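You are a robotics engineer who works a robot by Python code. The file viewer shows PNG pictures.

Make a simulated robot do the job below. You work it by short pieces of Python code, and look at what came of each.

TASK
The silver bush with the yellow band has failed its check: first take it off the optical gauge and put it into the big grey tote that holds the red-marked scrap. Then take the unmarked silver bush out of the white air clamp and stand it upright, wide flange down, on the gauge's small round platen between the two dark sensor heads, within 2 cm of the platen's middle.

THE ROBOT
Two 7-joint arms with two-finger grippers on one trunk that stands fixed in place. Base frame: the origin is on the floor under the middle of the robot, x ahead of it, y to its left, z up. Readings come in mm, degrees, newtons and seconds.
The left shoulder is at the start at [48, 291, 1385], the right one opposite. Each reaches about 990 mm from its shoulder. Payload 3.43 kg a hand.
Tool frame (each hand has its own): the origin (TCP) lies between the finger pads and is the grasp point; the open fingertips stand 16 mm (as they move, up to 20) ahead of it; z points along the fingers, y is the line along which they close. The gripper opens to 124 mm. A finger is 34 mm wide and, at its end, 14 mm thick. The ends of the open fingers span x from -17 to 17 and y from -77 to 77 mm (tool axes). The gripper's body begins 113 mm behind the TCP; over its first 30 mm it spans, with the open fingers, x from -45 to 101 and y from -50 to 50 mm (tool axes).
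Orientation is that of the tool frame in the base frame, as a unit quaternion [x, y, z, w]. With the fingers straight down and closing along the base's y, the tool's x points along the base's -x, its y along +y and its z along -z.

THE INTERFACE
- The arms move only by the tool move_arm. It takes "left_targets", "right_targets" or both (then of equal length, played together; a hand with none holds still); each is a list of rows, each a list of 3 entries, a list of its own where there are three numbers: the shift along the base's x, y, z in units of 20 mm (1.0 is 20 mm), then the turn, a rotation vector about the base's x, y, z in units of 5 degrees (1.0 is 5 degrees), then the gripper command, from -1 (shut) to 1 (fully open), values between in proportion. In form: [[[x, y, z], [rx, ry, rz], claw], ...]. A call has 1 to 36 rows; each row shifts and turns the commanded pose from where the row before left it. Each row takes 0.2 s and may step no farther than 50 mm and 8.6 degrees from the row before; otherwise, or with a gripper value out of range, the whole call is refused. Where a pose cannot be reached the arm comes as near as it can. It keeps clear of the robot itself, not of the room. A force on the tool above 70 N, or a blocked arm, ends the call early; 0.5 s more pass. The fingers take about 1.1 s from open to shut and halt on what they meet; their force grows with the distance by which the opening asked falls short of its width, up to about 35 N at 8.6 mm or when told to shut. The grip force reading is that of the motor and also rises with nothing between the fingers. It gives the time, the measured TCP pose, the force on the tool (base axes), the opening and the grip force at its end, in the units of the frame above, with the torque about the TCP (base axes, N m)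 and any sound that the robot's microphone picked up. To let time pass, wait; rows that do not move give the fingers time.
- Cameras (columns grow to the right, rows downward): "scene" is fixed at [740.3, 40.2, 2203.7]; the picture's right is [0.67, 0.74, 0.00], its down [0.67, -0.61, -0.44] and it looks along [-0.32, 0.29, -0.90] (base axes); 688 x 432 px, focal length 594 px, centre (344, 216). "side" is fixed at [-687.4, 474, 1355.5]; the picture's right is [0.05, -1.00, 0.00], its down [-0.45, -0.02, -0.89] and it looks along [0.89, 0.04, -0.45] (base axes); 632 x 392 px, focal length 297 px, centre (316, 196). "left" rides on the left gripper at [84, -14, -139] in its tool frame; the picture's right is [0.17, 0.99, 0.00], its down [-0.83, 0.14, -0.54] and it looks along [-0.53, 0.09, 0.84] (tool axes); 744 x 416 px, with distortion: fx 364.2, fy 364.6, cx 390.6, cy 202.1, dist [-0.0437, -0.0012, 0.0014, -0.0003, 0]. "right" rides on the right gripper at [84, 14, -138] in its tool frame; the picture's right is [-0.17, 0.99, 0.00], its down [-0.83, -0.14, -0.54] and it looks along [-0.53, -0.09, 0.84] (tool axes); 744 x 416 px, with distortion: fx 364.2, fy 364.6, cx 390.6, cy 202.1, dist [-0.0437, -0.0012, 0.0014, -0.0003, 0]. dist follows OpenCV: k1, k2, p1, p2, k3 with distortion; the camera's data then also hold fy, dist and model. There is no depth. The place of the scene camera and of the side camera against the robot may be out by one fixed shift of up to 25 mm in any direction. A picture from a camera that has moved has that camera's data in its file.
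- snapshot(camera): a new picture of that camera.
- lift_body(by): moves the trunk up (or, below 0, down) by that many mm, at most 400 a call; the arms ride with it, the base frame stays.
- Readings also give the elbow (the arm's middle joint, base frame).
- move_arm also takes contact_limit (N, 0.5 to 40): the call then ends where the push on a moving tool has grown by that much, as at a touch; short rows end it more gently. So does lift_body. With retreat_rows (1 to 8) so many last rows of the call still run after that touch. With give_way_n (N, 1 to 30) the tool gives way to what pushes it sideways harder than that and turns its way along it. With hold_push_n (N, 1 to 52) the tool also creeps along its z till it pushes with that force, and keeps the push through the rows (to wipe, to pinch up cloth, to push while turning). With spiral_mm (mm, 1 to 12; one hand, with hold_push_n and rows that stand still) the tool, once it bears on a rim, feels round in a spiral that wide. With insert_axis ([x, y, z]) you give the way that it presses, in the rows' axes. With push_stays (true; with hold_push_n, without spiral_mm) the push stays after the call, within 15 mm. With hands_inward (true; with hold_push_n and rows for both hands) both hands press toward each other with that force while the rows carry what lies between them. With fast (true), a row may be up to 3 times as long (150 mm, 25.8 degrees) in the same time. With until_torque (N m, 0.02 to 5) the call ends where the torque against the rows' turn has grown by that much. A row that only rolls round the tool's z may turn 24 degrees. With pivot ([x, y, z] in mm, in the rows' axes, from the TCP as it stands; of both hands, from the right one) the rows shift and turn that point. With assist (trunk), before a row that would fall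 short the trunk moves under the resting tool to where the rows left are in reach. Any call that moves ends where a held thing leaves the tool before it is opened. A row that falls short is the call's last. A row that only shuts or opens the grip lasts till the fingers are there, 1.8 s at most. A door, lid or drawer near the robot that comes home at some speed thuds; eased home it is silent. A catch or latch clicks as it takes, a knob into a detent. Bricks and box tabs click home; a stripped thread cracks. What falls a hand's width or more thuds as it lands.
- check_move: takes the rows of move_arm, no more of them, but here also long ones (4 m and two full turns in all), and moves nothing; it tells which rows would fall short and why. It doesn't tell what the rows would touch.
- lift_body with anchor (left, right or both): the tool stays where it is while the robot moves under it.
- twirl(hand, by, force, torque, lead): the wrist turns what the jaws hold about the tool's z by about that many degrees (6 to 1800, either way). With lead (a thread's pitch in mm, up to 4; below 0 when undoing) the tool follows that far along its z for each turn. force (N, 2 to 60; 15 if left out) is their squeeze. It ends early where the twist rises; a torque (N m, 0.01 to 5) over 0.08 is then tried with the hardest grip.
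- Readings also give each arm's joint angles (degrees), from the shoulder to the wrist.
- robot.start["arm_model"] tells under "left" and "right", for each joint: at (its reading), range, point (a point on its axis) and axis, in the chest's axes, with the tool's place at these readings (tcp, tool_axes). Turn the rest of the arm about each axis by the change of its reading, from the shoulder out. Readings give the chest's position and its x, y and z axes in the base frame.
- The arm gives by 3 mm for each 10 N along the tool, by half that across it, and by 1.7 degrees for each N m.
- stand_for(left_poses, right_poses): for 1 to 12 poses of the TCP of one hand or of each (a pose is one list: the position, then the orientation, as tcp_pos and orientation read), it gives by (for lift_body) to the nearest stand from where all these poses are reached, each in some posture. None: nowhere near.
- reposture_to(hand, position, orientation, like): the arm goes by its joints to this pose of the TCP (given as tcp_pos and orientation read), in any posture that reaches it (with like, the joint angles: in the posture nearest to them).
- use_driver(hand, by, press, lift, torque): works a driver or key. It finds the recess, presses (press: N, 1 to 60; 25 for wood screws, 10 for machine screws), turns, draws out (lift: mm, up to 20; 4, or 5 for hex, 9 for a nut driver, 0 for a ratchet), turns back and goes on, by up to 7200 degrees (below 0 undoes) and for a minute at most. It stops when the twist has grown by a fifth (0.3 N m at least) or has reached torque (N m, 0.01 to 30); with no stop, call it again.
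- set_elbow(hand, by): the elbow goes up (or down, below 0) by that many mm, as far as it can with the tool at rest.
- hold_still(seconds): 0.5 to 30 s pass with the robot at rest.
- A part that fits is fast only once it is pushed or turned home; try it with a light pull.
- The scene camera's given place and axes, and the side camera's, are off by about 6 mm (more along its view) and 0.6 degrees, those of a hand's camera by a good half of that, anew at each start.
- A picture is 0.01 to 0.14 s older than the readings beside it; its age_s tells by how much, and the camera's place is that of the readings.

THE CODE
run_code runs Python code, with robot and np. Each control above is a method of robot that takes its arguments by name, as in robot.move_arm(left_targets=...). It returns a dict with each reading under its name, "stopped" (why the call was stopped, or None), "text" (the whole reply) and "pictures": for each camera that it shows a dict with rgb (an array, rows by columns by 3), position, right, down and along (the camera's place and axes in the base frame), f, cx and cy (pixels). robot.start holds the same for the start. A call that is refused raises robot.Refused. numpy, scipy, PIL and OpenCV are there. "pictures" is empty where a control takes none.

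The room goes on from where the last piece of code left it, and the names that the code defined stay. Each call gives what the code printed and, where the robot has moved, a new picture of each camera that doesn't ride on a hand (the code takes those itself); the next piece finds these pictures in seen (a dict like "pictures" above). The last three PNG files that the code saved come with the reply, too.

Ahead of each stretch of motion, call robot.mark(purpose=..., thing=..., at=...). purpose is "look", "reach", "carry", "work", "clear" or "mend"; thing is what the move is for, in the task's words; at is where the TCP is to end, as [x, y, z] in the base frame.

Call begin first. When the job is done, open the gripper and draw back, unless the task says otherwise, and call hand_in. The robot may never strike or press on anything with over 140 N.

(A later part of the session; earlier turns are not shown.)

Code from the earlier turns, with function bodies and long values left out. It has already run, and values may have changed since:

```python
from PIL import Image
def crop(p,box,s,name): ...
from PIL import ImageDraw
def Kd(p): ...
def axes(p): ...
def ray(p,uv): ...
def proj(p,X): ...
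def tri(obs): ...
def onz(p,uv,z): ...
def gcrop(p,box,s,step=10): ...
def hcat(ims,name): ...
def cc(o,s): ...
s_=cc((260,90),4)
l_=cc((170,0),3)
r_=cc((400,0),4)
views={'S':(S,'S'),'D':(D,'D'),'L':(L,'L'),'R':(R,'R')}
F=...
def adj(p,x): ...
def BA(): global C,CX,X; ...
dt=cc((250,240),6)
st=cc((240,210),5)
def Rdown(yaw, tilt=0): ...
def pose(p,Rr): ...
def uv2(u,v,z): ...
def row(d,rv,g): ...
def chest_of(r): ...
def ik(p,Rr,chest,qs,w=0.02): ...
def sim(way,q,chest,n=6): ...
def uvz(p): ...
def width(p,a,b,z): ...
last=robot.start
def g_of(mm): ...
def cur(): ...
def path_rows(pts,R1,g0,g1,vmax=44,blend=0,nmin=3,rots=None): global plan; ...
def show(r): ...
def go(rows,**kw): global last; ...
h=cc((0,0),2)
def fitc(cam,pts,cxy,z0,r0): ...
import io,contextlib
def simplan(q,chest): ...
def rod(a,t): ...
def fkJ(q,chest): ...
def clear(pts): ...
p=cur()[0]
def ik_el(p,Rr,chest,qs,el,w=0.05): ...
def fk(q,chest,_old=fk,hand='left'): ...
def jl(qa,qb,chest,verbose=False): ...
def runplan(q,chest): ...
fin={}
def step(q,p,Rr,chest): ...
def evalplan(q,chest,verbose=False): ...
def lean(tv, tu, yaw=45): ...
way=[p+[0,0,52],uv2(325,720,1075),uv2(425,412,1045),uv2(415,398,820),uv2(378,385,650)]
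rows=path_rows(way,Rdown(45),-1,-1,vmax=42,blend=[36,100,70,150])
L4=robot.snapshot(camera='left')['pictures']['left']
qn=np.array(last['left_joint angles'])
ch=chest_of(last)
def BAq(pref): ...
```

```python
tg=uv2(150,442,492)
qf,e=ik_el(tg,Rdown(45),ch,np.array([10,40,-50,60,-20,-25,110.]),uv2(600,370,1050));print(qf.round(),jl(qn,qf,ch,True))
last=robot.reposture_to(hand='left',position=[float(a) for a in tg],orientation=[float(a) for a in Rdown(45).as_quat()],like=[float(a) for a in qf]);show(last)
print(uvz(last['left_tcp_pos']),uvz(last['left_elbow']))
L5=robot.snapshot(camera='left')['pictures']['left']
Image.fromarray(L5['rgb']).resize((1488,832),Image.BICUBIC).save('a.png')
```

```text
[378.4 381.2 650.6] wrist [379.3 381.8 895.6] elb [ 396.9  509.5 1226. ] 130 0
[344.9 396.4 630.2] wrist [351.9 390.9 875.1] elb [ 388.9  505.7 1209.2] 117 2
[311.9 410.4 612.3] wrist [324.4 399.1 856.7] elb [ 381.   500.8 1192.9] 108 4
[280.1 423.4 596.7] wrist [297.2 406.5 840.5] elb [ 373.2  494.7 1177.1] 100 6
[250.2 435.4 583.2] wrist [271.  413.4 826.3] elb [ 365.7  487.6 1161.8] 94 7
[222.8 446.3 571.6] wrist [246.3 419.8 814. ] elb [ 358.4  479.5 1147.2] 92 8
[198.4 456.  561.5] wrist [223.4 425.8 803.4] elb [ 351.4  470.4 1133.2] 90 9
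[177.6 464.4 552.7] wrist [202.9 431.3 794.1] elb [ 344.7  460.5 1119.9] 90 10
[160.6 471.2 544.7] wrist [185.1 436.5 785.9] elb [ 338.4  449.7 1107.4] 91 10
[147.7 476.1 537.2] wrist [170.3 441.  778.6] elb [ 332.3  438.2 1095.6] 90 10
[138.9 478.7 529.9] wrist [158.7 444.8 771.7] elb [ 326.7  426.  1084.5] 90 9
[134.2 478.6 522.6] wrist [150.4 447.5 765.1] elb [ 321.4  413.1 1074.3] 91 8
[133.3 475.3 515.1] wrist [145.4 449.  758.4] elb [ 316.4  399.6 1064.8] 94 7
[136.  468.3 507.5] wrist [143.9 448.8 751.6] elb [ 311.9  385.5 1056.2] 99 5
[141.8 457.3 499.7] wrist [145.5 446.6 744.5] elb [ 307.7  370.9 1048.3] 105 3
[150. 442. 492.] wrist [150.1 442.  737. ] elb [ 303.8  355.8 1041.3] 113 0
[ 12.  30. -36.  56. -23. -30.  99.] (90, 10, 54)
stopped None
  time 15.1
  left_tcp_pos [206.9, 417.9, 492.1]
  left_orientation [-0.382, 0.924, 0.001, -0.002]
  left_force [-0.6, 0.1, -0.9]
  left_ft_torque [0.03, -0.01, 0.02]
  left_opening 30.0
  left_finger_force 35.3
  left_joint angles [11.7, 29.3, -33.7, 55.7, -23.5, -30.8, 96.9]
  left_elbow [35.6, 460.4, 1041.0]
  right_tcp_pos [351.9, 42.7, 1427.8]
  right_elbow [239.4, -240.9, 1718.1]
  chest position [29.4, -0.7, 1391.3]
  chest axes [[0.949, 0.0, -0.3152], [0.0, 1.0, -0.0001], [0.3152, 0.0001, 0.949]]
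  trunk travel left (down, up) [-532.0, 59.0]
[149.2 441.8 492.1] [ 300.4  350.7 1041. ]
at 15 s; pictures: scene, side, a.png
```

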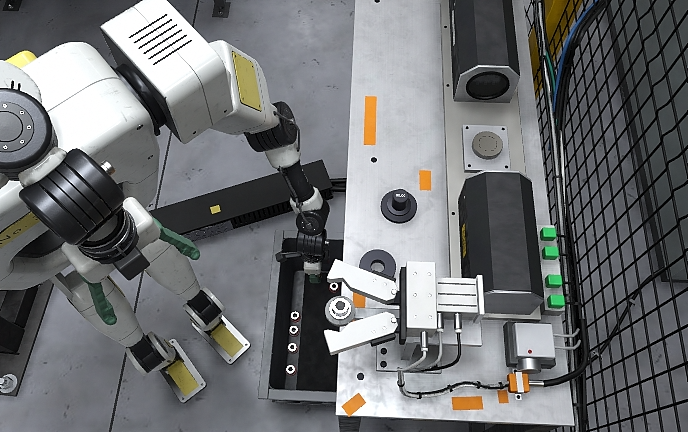

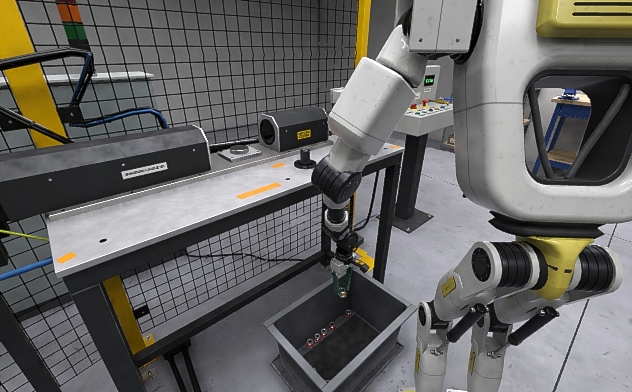

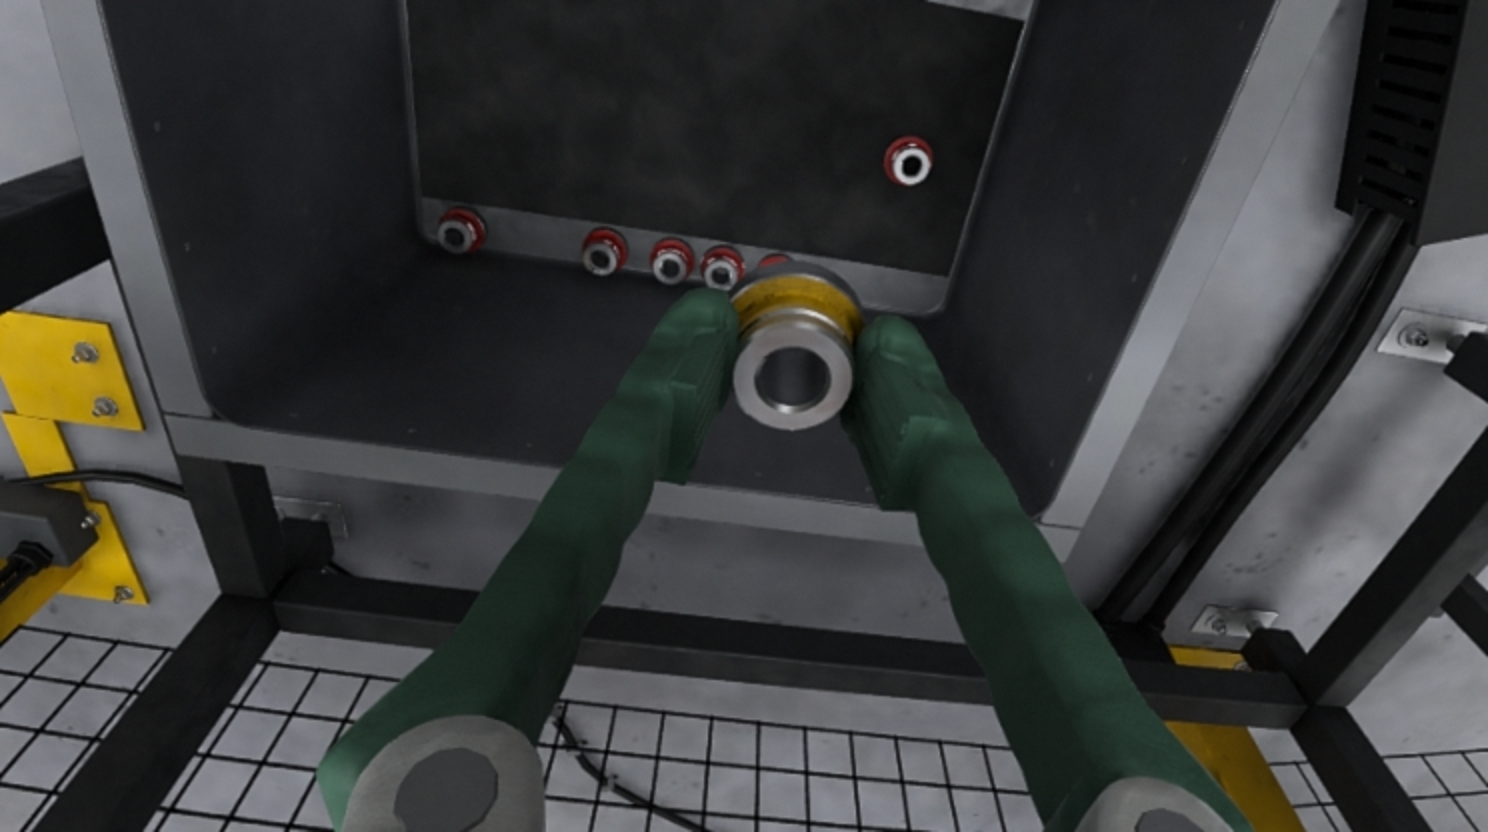

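```python
last=robot.lift_body(by=-200);show(last)
ch=chest_of(last);pts,_=fk(np.array(last['left_joint angles']),ch);print([uvz(a).tolist() for a in pts])
pr,_=fk(np.array(last['right_joint angles']),ch,hand='right');print(pr.round().tolist(),last['right_joint angles'],last['right_orientation'])
L6=robot.snapshot(camera='left')['pictures']['left']
Image.fromarray(L6['rgb']).resize((1488,832),Image.BICUBIC).save('a.png')
```

```text
stopped None
  time 18.1
  left_tcp_pos [205.0, 419.7, 293.2]
  left_orientation [-0.382, 0.924, 0.001, 0.0]
  left_force [-0.3, -1.1, -1.9]
  left_ft_torque [0.0, -0.01, 0.03]
  left_opening 30.0
  left_finger_force 35.3
  left_joint angles [14.3, 18.3, -5.4, 61.9, -19.3, -38.2, 68.7]
  left_elbow [3.8, 408.3, 824.4]
  right_tcp_pos [395.6, 42.9, 1148.9]
  right_elbow [370.1, -243.2, 1451.2]
  chest position [79.9, 0.1, 1191.0]
  chest axes [[0.8272, 0.0, -0.5619], [0.0, 1.0, 0.0001], [0.5619, -0.0001, 0.8272]]
  trunk travel left (down, up) [-332.0, 259.0]
[[84.7, 221.1, 1179.8], [137.6, 274.0, 1179.8], [189.6, 273.3, 1076.7], [287.9, 290.7, 824.5], [195.7, 424.2, 600.3], [149.8, 442.3, 537.0], [149.9, 442.2, 481.9], [150.8, 442.2, 292.0]]
[[96.0, -216.0, 1180.0], [96.0, -291.0, 1180.0], [177.0, -286.0, 1262.0], [367.0, -244.0, 1451.0], [398.0, 31.0, 1443.0], [455.0, 40.0, 1387.0], [441.0, 40.0, 1334.0], [395.0, 42.0, 1149.0]] [169.7, -2.2, -95.7, 91.1, -77.8, 59.2, -172.7] [0.001, 0.993, 0.005, -0.122]
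at 18 s; pictures: scene, side, a.png
```

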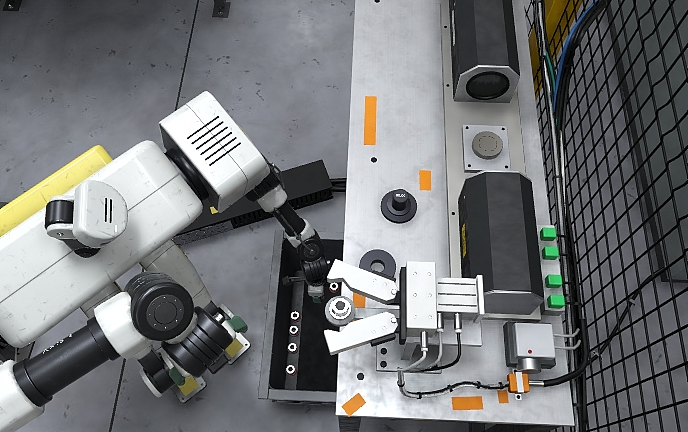

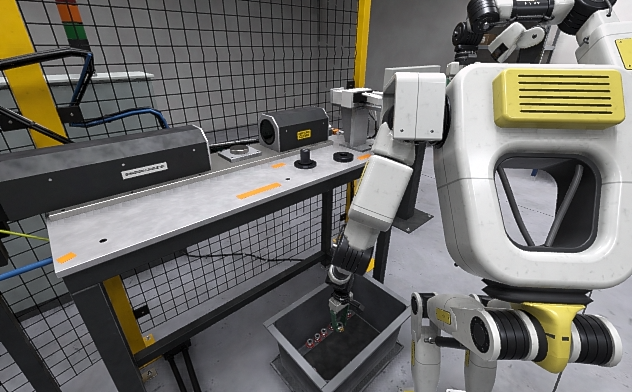

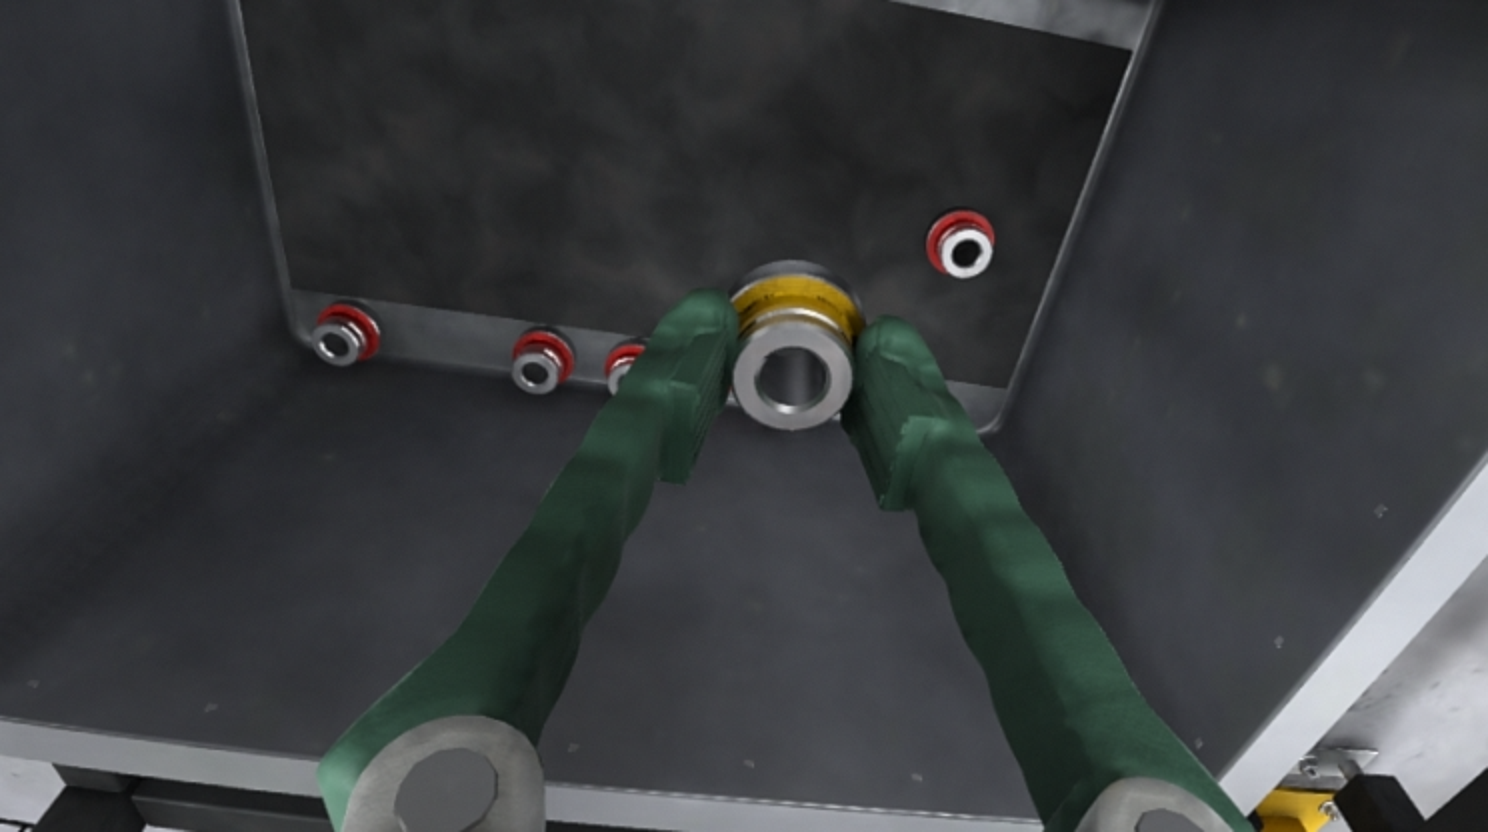

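```python
views['L5']=(L5,'L');views['L6']=(L6,'L')
F['sc0'].update(L5=h(911.5,165.5),L6=h(966,253));F['sc1'].update(L5=h(456,236),L6=h(336,345));F['sc2'].update(L5=h(602,259),L6=h(535,373))
F['m1']=dict(L4=h(737,31),L5=h(1024,20),L6=h(1133,49),S=st(327,310))
F['m2']=dict(L4=h(712,240),L5=h(947,277),L6=h(1007,388))
F['m3']=dict(L4=h(281,177),L5=h(422,197),L6=h(291,289))
BAq(('cost','sc','m','cb','yb'))
print([uvz(X[n]) for n in ('sc0','m1','m2','m3')])
S6=seen['scene'];D6=seen['side']
p,Rr=cur();M=Rr.as_matrix()
im=gcrop(S6,(250,210,360,330),8);d=ImageDraw.Draw(im)
for x in (84,100,120,140):
    a=(proj(C['S'],p+M@[x,-14,-139])-[250,210]+.5)*8;d.ellipse([a[0]-3,a[1]-3,a[0]+3,a[1]+3],fill=(255,0,0))
im=Image.fromarray((255*(np.array(im)/255.)**.6).astype('uint8'))
hcat([im,gcrop(S6,(120,260,260,400),5)],'a.png')
print('pin',onz(C['S'],(229,318),1387).round(),'jaw',onz(C['S'],s_(282,1060),1185).round())
```

```text
cost 54.60791367717068 {'S': array([ 7.09, -8.07,  5.05,  0.07,  0.05, -0.32]), 'D': array([-4.48, -3.69,  5.75,  0.34, -0.28,  0.51]), 'L': array([-3.62, -6.76, -9.99, -0.01,  0.05, -0.2 ]), 'R': array([-1.07, -1.54, -1.54, -0.3 ,  0.08,  0.12])}
ybush [ 396.4  824.5 1028.5] [1.7 1.7 3.7] {'S': [-0.2, -0.0], 'L': [0.5, 0.2], 'D': [0.1, 0.1], 'L1': [2.7, 0.4], 'L2': [-0.8, -0.4]}
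cbush [ 495.7  259.7 1178.8] [1.9 1.9 3.7] {'S': [-0.1, 0.1], 'R': [-0.1, -0.0], 'D': [-0.9, -0.3]}
sc0 [155.4 524.1  42.5] [1.6 1.9 4.3] {'S': [0.1, 0.3], 'L4': [-0.1, -0.1], 'L5': [-0.3, 0.6], 'L6': [0.4, -0.3]}
sc1 [501.3 347.4  37.2] [3.6 1.9 5. ] {'R': [-0.2, -0.2], 'D': [-0.0, -0.2], 'L': [0.6, -0.6], 'L4': [-0.4, 0.5], 'L5': [-0.7, 0.4], 'L6': [0.4, -0.6]}
sc2 [414.6 436.4  36.9] [3.8 2.  6.3] {'L': [0.4, -0.8], 'D': [0.1, -0.2], 'L4': [-0.5, 1.0], 'L5': [-1.1, 0.2], 'L6': [0.6, -0.6]}
sc5 [308.3 546.3  28.9] [3.  2.1 6.6] {'L': [0.1, -0.1], 'D': [0.0, 0.6], 'L4': [-0.2, 0.2]}
m1 [ 26.7 487.6  13.8] [1.5 1.5 4.1] {'L4': [-0.1, -0.3], 'L5': [0.1, 0.7], 'L6': [-0.1, -0.1], 'S': [-0.1, -0.1]}
m2 [178.9 639.2  14.4] [1.7 2.6 4.9] {'L4': [-0.4, 0.2], 'L5': [0.4, 0.4], 'L6': [-0.1, -0.5]}
m3 [507.8 306.6  19. ] [4.  2.  5.9] {'L4': [-0.1, -0.7], 'L5': [-0.3, 0.1], 'L6': [0.3, 0.2]}
[array([260.7, 480.5,  42.5]), array([325.9, 363.7,  13.8]), array([325.5, 578.5,  14.4]), array([-142.2,  575.9,   19. ])]
pin [ 453.   90. 1387.] jaw [ 551.  187. 1185.]
at 18 s; pictures: a.png
```

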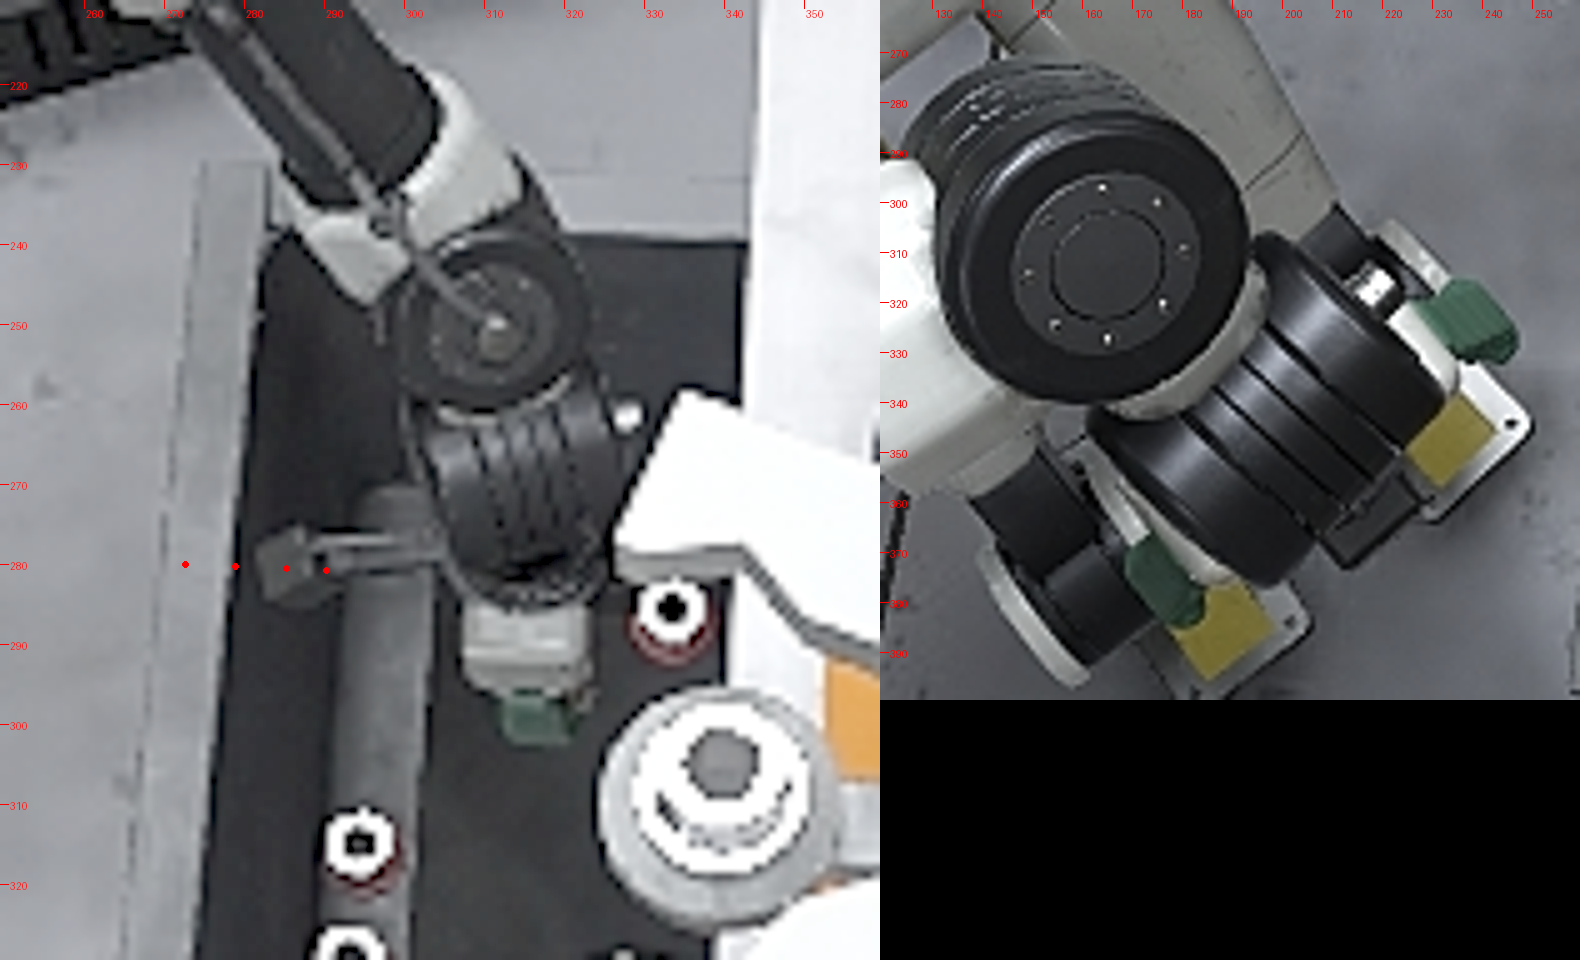

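```python
rows=path_rows([uv2(148,472,273)],Rdown(45),-1,-1,nmin=2)
go(rows)
last=robot.lift_body(by=-203);show(last)
ch=chest_of(last);pts,_=fk(np.array(last['left_joint angles']),ch);print([uvz(a).tolist() for a in pts])
pr,_=fk(np.array(last['right_joint angles']),ch,hand='right');print(pr.round().tolist(),last['right_joint angles'],last['right_force'])
L7=robot.snapshot(camera='left')['pictures']['left']
Image.fromarray(L7['rgb']).resize((1488,832),Image.BICUBIC).save('a.png')
```

```text
stopped None
  time 19.0
  left_tcp_pos [230.8, 437.8, 270.9]
  left_orientation [-0.382, 0.924, 0.001, -0.001]
  left_force [-0.4, 0.3, -2.4]
  left_ft_torque [0.0, 0.01, -0.01]
  left_opening 30.0
  left_finger_force 34.7
  left_joint angles [21.4, 18.3, -5.6, 50.4, -20.0, -33.8, 66.1]
  left_elbow [45.2, 407.3, 815.2]
  right_tcp_pos [395.6, 42.9, 1148.4]
  right_elbow [368.0, -244.1, 1451.9]
  chest position [79.8, 0.2, 1191.0]
  chest axes [[0.8272, 0.0, -0.5619], [0.0, 1.0, 0.0], [0.5619, 0.0, 0.8272]]
  trunk travel left (down, up) [-332.0, 259.0]
stopped None
  time 22.2
  left_tcp_pos [230.0, 436.7, 69.2]
  left_orientation [-0.382, 0.924, 0.001, -0.001]
  left_force [-0.1, -0.3, -0.6]
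  left_ft_torque [0.0, 0.0, 0.02]
  left_opening 30.0
  left_finger_force 34.8
  left_joint angles [22.9, 11.9, 8.9, 58.1, -17.9, -37.0, 51.7]
  left_elbow [42.2, 374.2, 605.6]
  right_tcp_pos [422.4, 42.5, 908.7]
  right_elbow [460.0, -251.2, 1191.9]
  chest position [134.1, 0.4, 982.2]
  chest axes [[0.7166, -0.0001, -0.6975], [0.0, 1.0, -0.0001], [0.6975, 0.0001, 0.7166]]
  trunk travel left (down, up) [-129.0, 462.0]
[[48.1, 258.0, 968.2], [101.1, 311.0, 968.2], [146.9, 298.8, 863.0], [236.3, 294.9, 606.9], [185.3, 442.4, 378.3], [147.6, 472.3, 314.0], [147.6, 472.1, 259.0], [148.0, 471.9, 69.0]]
[[148.0, -216.0, 968.0], [148.0, -291.0, 968.0], [242.0, -288.0, 1035.0], [460.0, -249.0, 1192.0], [457.0, 27.0, 1206.0], [503.0, 40.0, 1141.0], [484.0, 40.0, 1089.0], [421.0, 43.0, 910.0]] [169.7, -1.4, -87.3, 94.1, -83.8, 54.5, -169.4] [-0.3, -0.3, 0.3]
at 22 s; pictures: scene, side, a.png
```

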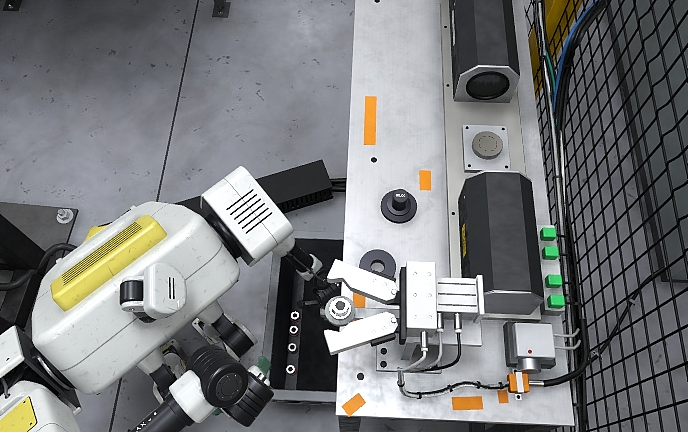

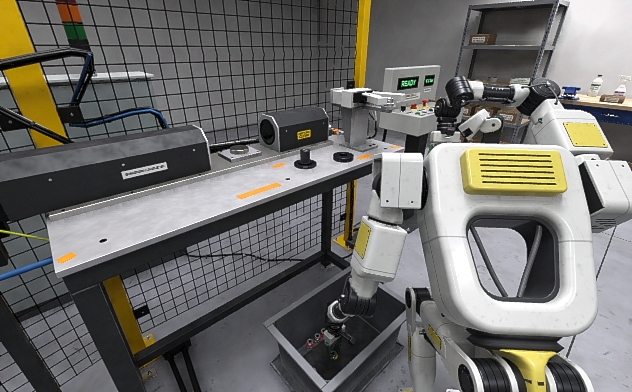

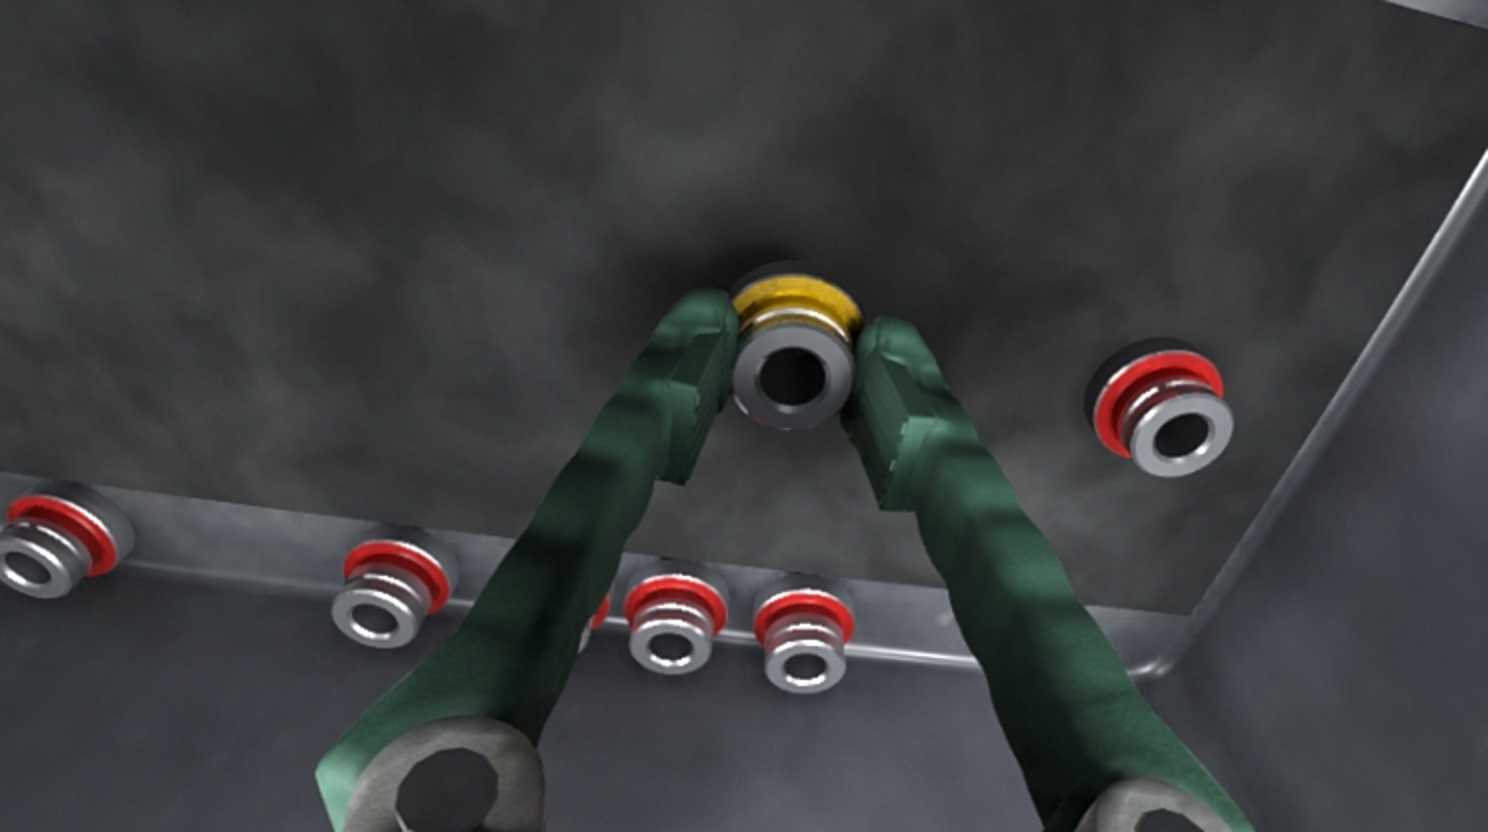

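```python
t=tri([(C['L6'],h(966,253)),(adj(L7,CX['L']),h(1181,434)),(C['L4'],h(656,148))]);print(t)
rows=[row((0,0,-5),(0,0,0),-1)]*4+[row((0,0,-2),(0,0,0),-1)]*9
print(robot.check_move(left_targets=rows)['text'])
go(rows,contact_limit=4)
L8=robot.snapshot(camera='left')['pictures']['left']
Image.fromarray(L8['rgb']).resize((1488,832),Image.BICUBIC).save('a.png')
```

```text
(array([155.2, 524.4,  40.3]), [array([ 0.2, -0.8]), array([-1.5,  2.4]), array([ 0.2, -0.2])])
every row is in reach
stopped stopped in row 7 (left hand): the force on the tool changed by as much as was asked; the commanded pose now lies on the row's line, as far along as the tool got
  time 24.1
  left_tcp_pos [229.2, 438.1, 47.0]
  left_orientation [-0.382, 0.924, 0.001, -0.001]
  left_force [0.3, 0.8, 1.4]
  left_ft_torque [-0.04, -0.02, -0.05]
  left_opening 30.0
  left_finger_force 35.1
  left_joint angles [27.0, 11.9, 7.7, 49.3, -16.1, -32.4, 49.7]
  left_elbow [66.8, 375.2, 599.4]
  right_tcp_pos [421.7, 41.6, 909.0]
  right_elbow [464.8, -250.6, 1191.6]
  chest position [134.1, 0.2, 982.1]
  chest axes [[0.7166, 0.0, -0.6975], [0.0, 1.0, 0.0001], [0.6975, -0.0001, 0.7166]]
  trunk travel left (down, up) [-129.0, 462.0]
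at 24 s; pictures: scene, side, a.png
```

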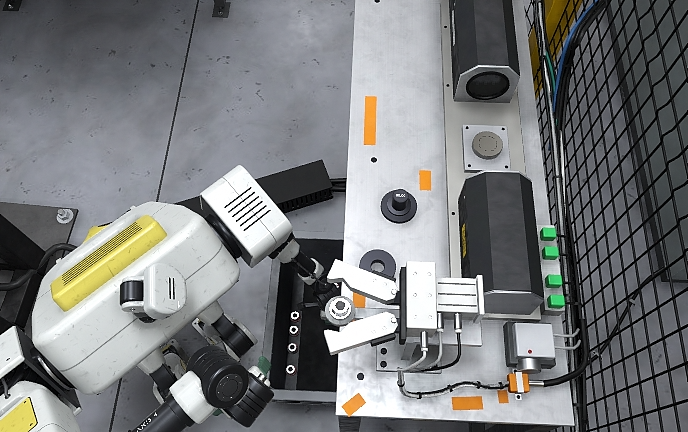

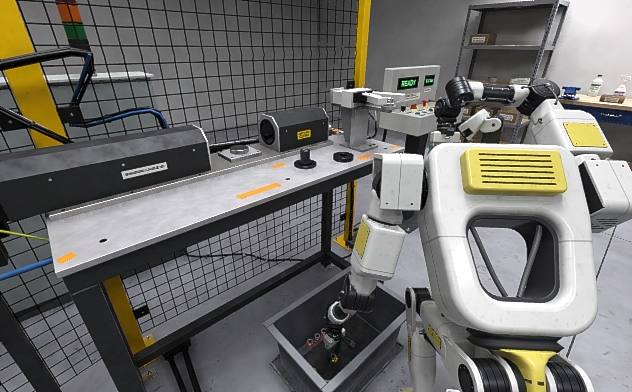

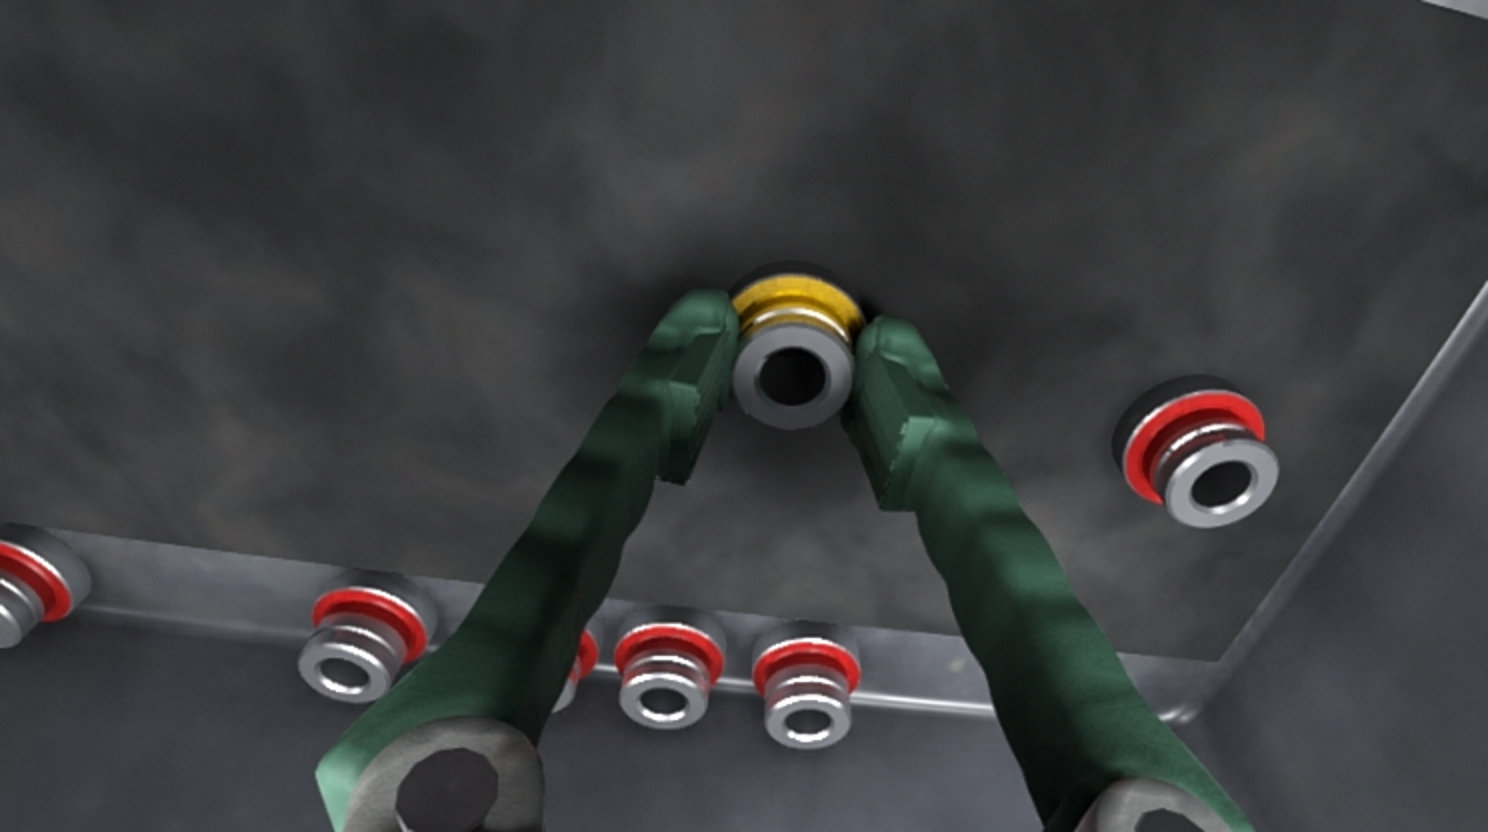

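```python
p=cur()[0]
robot.mark(purpose='clear',thing='silver bush with the yellow band',at=[float(p[0]),float(p[1]),517.])
G=g_of(56)
rows=[row((0,0,0),(0,0,0),G)]+path_rows([p+[0,0,70]],Rdown(45),G,G,vmax=36)
go(rows)
L9=robot.snapshot(camera='left')['pictures']['left']
Image.fromarray(L9['rgb']).resize((1488,832),Image.BICUBIC).save('a.png')
# predicted posture as the trunk comes up
q=np.array(last['left_joint angles']);p=cur()[0]
for f in np.linspace(0,1,9):
    up=400*f;x=np.interp(up,[0,203,403],[134,80,29.4]);z=np.interp(up,[0,203,403],[982,1191,1391]);a=np.radians(np.interp(up,[0,203,403],[44.2,34.2,18.4]))
    c=(np.array([x,0,z]),np.array([[np.cos(a),0,-np.sin(a)],[0,1,0],[np.sin(a),0,np.cos(a)]]))
    q,e,pts=step(q,p+[0,0,up],Rdown(45),c);print(up,q.round(),uvz(pts[3]),round(clear(pts)))
```

```text
stopped None
  time 25.8
  left_tcp_pos [229.6, 437.7, 115.2]
  left_orientation [-0.383, 0.924, -0.003, 0.001]
  left_force [0.3, 0.5, 0.1]
  left_ft_torque [0.03, 0.01, 0.01]
  left_opening 56.3
  left_finger_force 0.1
  left_joint angles [16.5, 11.4, 12.4, 72.3, -22.5, -44.2, 55.2]
  left_elbow [1.7, 373.2, 620.4]
  right_tcp_pos [421.8, 41.8, 908.8]
  right_elbow [461.6, -246.5, 1192.5]
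  chest position [134.1, 0.3, 982.1]
  chest axes [[0.7165, 0.0, -0.6976], [0.0, 1.0, 0.0], [0.6976, 0.0, 0.7165]]
  trunk travel left (down, up) [-129.0, 462.0]
0.0 [ 17.  11.  12.  73. -22. -45.  55.] [263.  265.  620.6] 230
50.0 [ 16.  11.  12.  72. -22. -45.  55.] [264.9 263.5 668.6] 247
100.0 [ 15.  11.  12.  70. -22. -46.  55.] [266.6 262.3 716.8] 263
150.0 [ 14.  12.  11.  69. -22. -46.  55.] [268.1 261.2 765.4] 273
200.0 [ 14.  12.  11.  67. -22. -47.  55.] [269.4 260.4 814.2] 252
250.0 [ 11.  12.  11.  66. -21. -47.  54.] [270.8 259.4 862.7] 220
300.0 [  9.  12.  11.  65. -21. -47.  54.] [272.  258.5 911.4] 187
350.0 [  7.  12.  10.  64. -21. -48.  54.] [273.1 257.8 960.5] 154
400.0 [  5.  12.  10.  62. -21. -48.  54.] [ 273.9  257.4 1009.8] 123
at 26 s; pictures: scene, side, a.png
```

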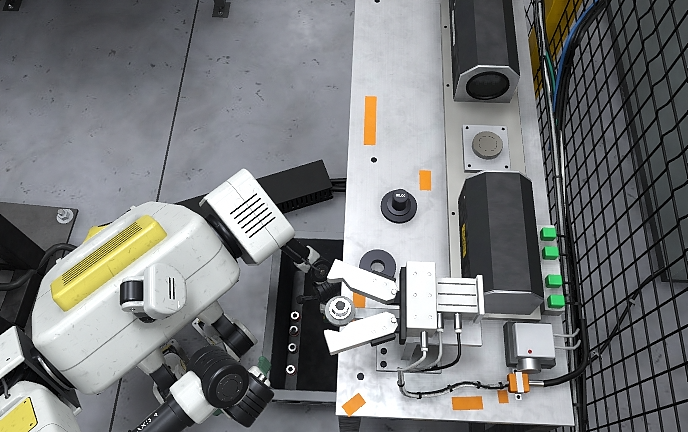

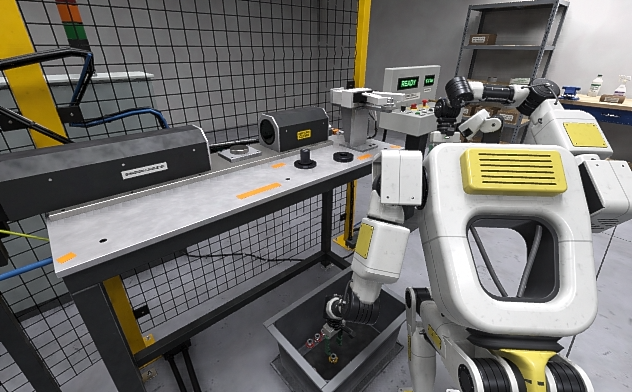

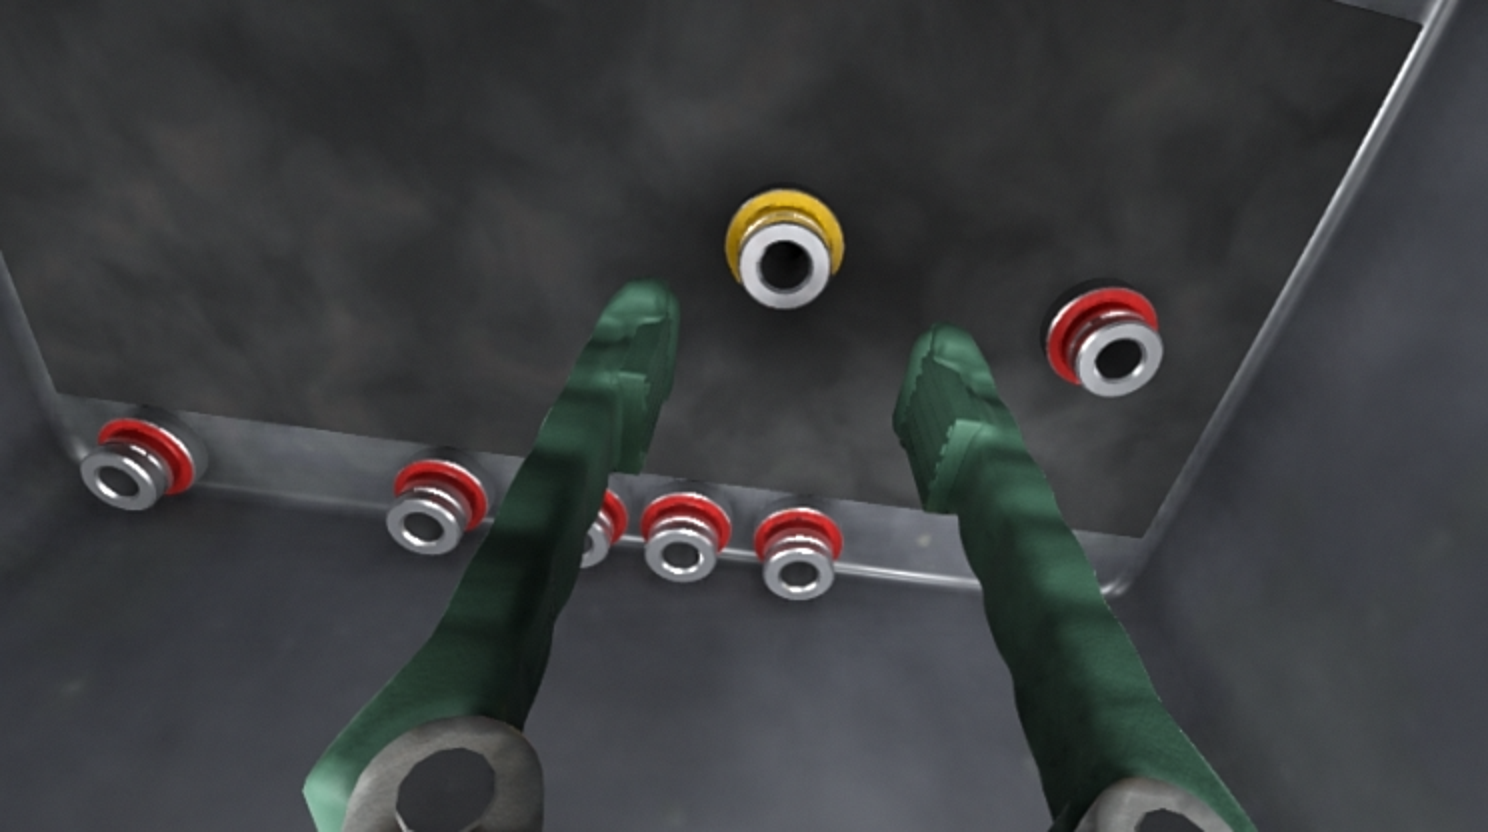

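```python
last=robot.lift_body(by=400);show(last)
ch=chest_of(last);qn=np.array(last['left_joint angles']);pts,_=fk(qn,ch);print([uvz(a).tolist() for a in pts])
pr,_=fk(np.array(last['right_joint angles']),ch,hand='right');print(pr.round().tolist(),last['right_joint angles'],last['right_force'])
print([uvz(a).tolist() for a in pr])
for yaw in (45,20,0):
  for u1,u2 in [(60,-60),(150,-60),(-20,-80),(400,430)]:
    way=[uv2(u1,410,680),uv2(u2,410,1000),uv2(u2,420,1260),(498,260,1260)]
    rows=path_rows(way,Rdown(yaw),G,G,vmax=45,blend=[100,100,70])
    print(yaw,u1,u2,len(rows),*evalplan(qn,ch));print('    ',robot.check_move(left_targets=rows[:36])['text'][:700])
```

```text
stopped None
  time 31.4
  left_tcp_pos [228.7, 438.2, 515.6]
  left_orientation [-0.382, 0.924, -0.002, -0.002]
  left_force [-0.5, -0.6, 0.3]
  left_ft_torque [0.0, 0.01, -0.01]
  left_opening 56.3
  left_finger_force 0.0
  left_joint angles [5.0, 7.6, 16.9, 62.7, -17.8, -50.1, 43.9]
  left_elbow [-10.4, 351.4, 1003.9]
  right_tcp_pos [395.7, 42.3, 1382.3]
  right_elbow [259.1, -224.6, 1698.6]
  chest position [31.8, -0.0, 1388.1]
  chest axes [[0.9464, 0.0, -0.323], [0.0, 1.0, 0.0], [0.323, 0.0001, 0.9464]]
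  trunk travel left (down, up) [-529.0, 62.0]
[[116.9, 188.7, 1381.6], [169.9, 241.6, 1381.6], [200.0, 233.1, 1270.5], [255.6, 240.9, 1005.1], [190.5, 428.6, 812.4], [147.7, 472.8, 760.9], [147.4, 472.7, 705.8], [146.8, 472.3, 515.9]]
[[51.0, -216.0, 1382.0], [51.0, -291.0, 1382.0], [110.0, -280.0, 1480.0], [258.0, -225.0, 1701.0], [363.0, 28.0, 1665.0], [432.0, 39.0, 1625.0], [424.0, 40.0, 1571.0], [396.0, 42.0, 1383.0]] [167.7, -5.4, -113.3, 86.8, -59.0, 68.3, -171.7] [0.0, 1.0, -0.5]
[[-188.6, -116.9, 1381.6], [-241.6, -169.9, 1381.6], [-276.0, -120.2, 1480.0], [-342.0, 23.3, 1700.5], [-236.5, 276.7, 1665.0], [-277.4, 333.0, 1625.0], [-271.3, 327.7, 1570.5], [-250.4, 309.4, 1382.6]]
45 60 -60 23 [  72.   47.  -78.  144.   73. -115.   56.] [ 189.1  590.  1216.2] 0 105 253.6 72 286
     left hand would fall short: row 11, 12, 13, 14, 15, 16, 17, 18, 19, 20, 21 (row 11: joint 6 at its end (1 is at the shoulder); short by 29.0 mm and 0.0 degrees; another posture of the arm reaches the last pose; with assist the robot looks for a place from which the rows are in reach)
45 150 -60 23 [  77.   48.  -84.  144.   77. -115.   56.] [ 185.1  598.1 1233.9] 0 104 253.2 66 341
     left hand would fall short: row 8, 9, 10, 11, 12, 13, 14, 15, 16, 17, 18, 19, 20 (row 8: joint 5, 7 at its end (1 is at the shoulder); short by 24.0 mm and 0.0 degrees; another posture of the arm reaches the last pose; with assist the robot looks for a place from which the rows are in reach)
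45 -20 -80 24 [  78.   48.  -86.  144.   80. -114.   55.] [ 182.1  600.6 1239.8] 0 105 253.9 80 313
     left hand would fall short: row 12, 13, 14, 15, 16, 17, 18, 19, 20, 21 (row 12: joint 6 at its end (1 is at the shoulder); short by 33.0 mm and 0.0 degrees; another posture of the arm reaches the last pose; with assist the robot looks for a place from which the rows are in reach)
45 400 430 35 [-28. 147.  48.  81. -84.  51. 167.] [ 119.8  560.1 1594.2] 0 106 200.1 46 479
     left hand would fall short: row 21, 22, 23, 24, 25, 26, 27, 28, 29, 30, 31, 32, 33, 34, 35 (row 21: joint 2, 5 at its end (1 is at the shoulder); short by 12.0 mm and 0.0 degrees; another posture of the arm reaches the last pose; with assist the robot looks for a place from which the rows are in reach)
20 60 -60 23 [  68.   46.  -73.  144.   70. -115.   31.] [ 192.2  582.6 1201.8] 0 105 253.7 69 291
     left hand would fall short: row 11, 12, 13, 14, 15, 16, 17, 18, 19, 20, 21 (row 11: joint 6 at its end (1 is at the shoulder); short by 29.0 mm and 1.0 degrees; another posture of the arm reaches the last pose; with assist the robot looks for a place from which the rows are in reach)
20 150 -60 23 [  35.    9.  -14.  135.   15. -115.   23.] [ 111.4  376.6 1024.6] 0 103 258.6 42 323
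     left hand would fall short: row 8, 9, 10, 11, 12, 13, 14, 15, 16, 17, 18, 19 (row 8: joint 5, 7 at its end (1 is at the shoulder); short by 7.0 mm and 0.0 degrees; another posture of the arm reaches the last pose; with assist the robot looks for a place from which the rows are in reach)
20 -20 -80 24 [  69.   47.  -75.  144.   72. -114.   31.] [ 192.   584.6 1205.6] 0 105 254.8 72 282
     left hand would fall short: row 12, 13, 14, 15, 16, 17, 18, 19, 20, 21 (row 12: joint 6 at its end (1 is at the shoulder); short by 33.0 mm and 1.0 degrees; another posture of the arm reaches the last pose; with assist the robot looks for a place from which the rows are in reach)
20 400 430 35 [-27. 147.  58. 100. -78.  38. 168.] [ 121.7  553.9 1603.6] 0 106 175.7 69 500
     left hand would fall short: row 21, 22, 23, 24, 25, 26, 27, 28, 29, 30, 31, 32, 33, 34, 35 (row 21: joint 2, 5 at its end (1 is at the shoulder); short by 12.0 mm and 0.0 degrees; another posture of the arm reaches the last pose; with assist the robot looks for a place from which the rows are in reach)
0 60 -60 23 [  80.   48.  -89.  143.   84. -113.    9.] [ 181.1  602.9 1245.8] 0 91 257.8 60 328
     left hand would fall short: row 11, 12, 13, 14, 15, 16, 17, 18, 19, 20, 21, 23 (row 11: joint 6 at its end (1 is at the shoulder); short by 29.0 mm and 1.0 degrees; another posture of the arm reaches the last pose; with assist the robot looks for a place from which the rows are in reach)
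0 150 -60 23 [  35.   11.  -15.  135.   18. -115.    3.] [ 120.1  384.3 1026.3] 0 105 258.0 42 328
     left hand would fall short: row 9, 10, 11, 12, 13, 14, 15, 16, 17, 18, 19 (row 9: joint 5, 7 at its end (1 is at the shoulder); short by 32.0 mm and 1.0 degrees; another posture of the arm reaches the last pose; with assist the robot looks for a place from which the rows are in reach)
0 -20 -80 24 [  69.   46.  -74.  144.   69. -114.   13.] [ 191.2  583.5 1203.4] 0 105 248.8 69 284
     left hand would fall short: row 12, 13, 14, 15, 16, 17, 18, 19, 20, 21 (row 12: joint 6 at its end (1 is at the shoulder); short by 34.0 mm and 2.0 degrees; another posture of the arm reaches the last pose; with assist the robot looks for a place from which the rows are in reach)
0 400 430 35 [-30. 147.  65. 107. -80.  32. 159.] [ 118.   558.9 1595.6] 0 106 175.7 59 492
     left hand would fall short: row 21, 22, 23, 24, 25, 26, 27, 28, 29, 30, 31, 32, 33, 34, 35 (row 21: joint 2, 5 at its end (1 is at the shoulder); short by 12.0 mm and 0.0 degrees; another posture of the arm reaches the last pose; with assist the robot looks for a place from which the rows are in reach)
at 31 s; pictures: scene, side
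```

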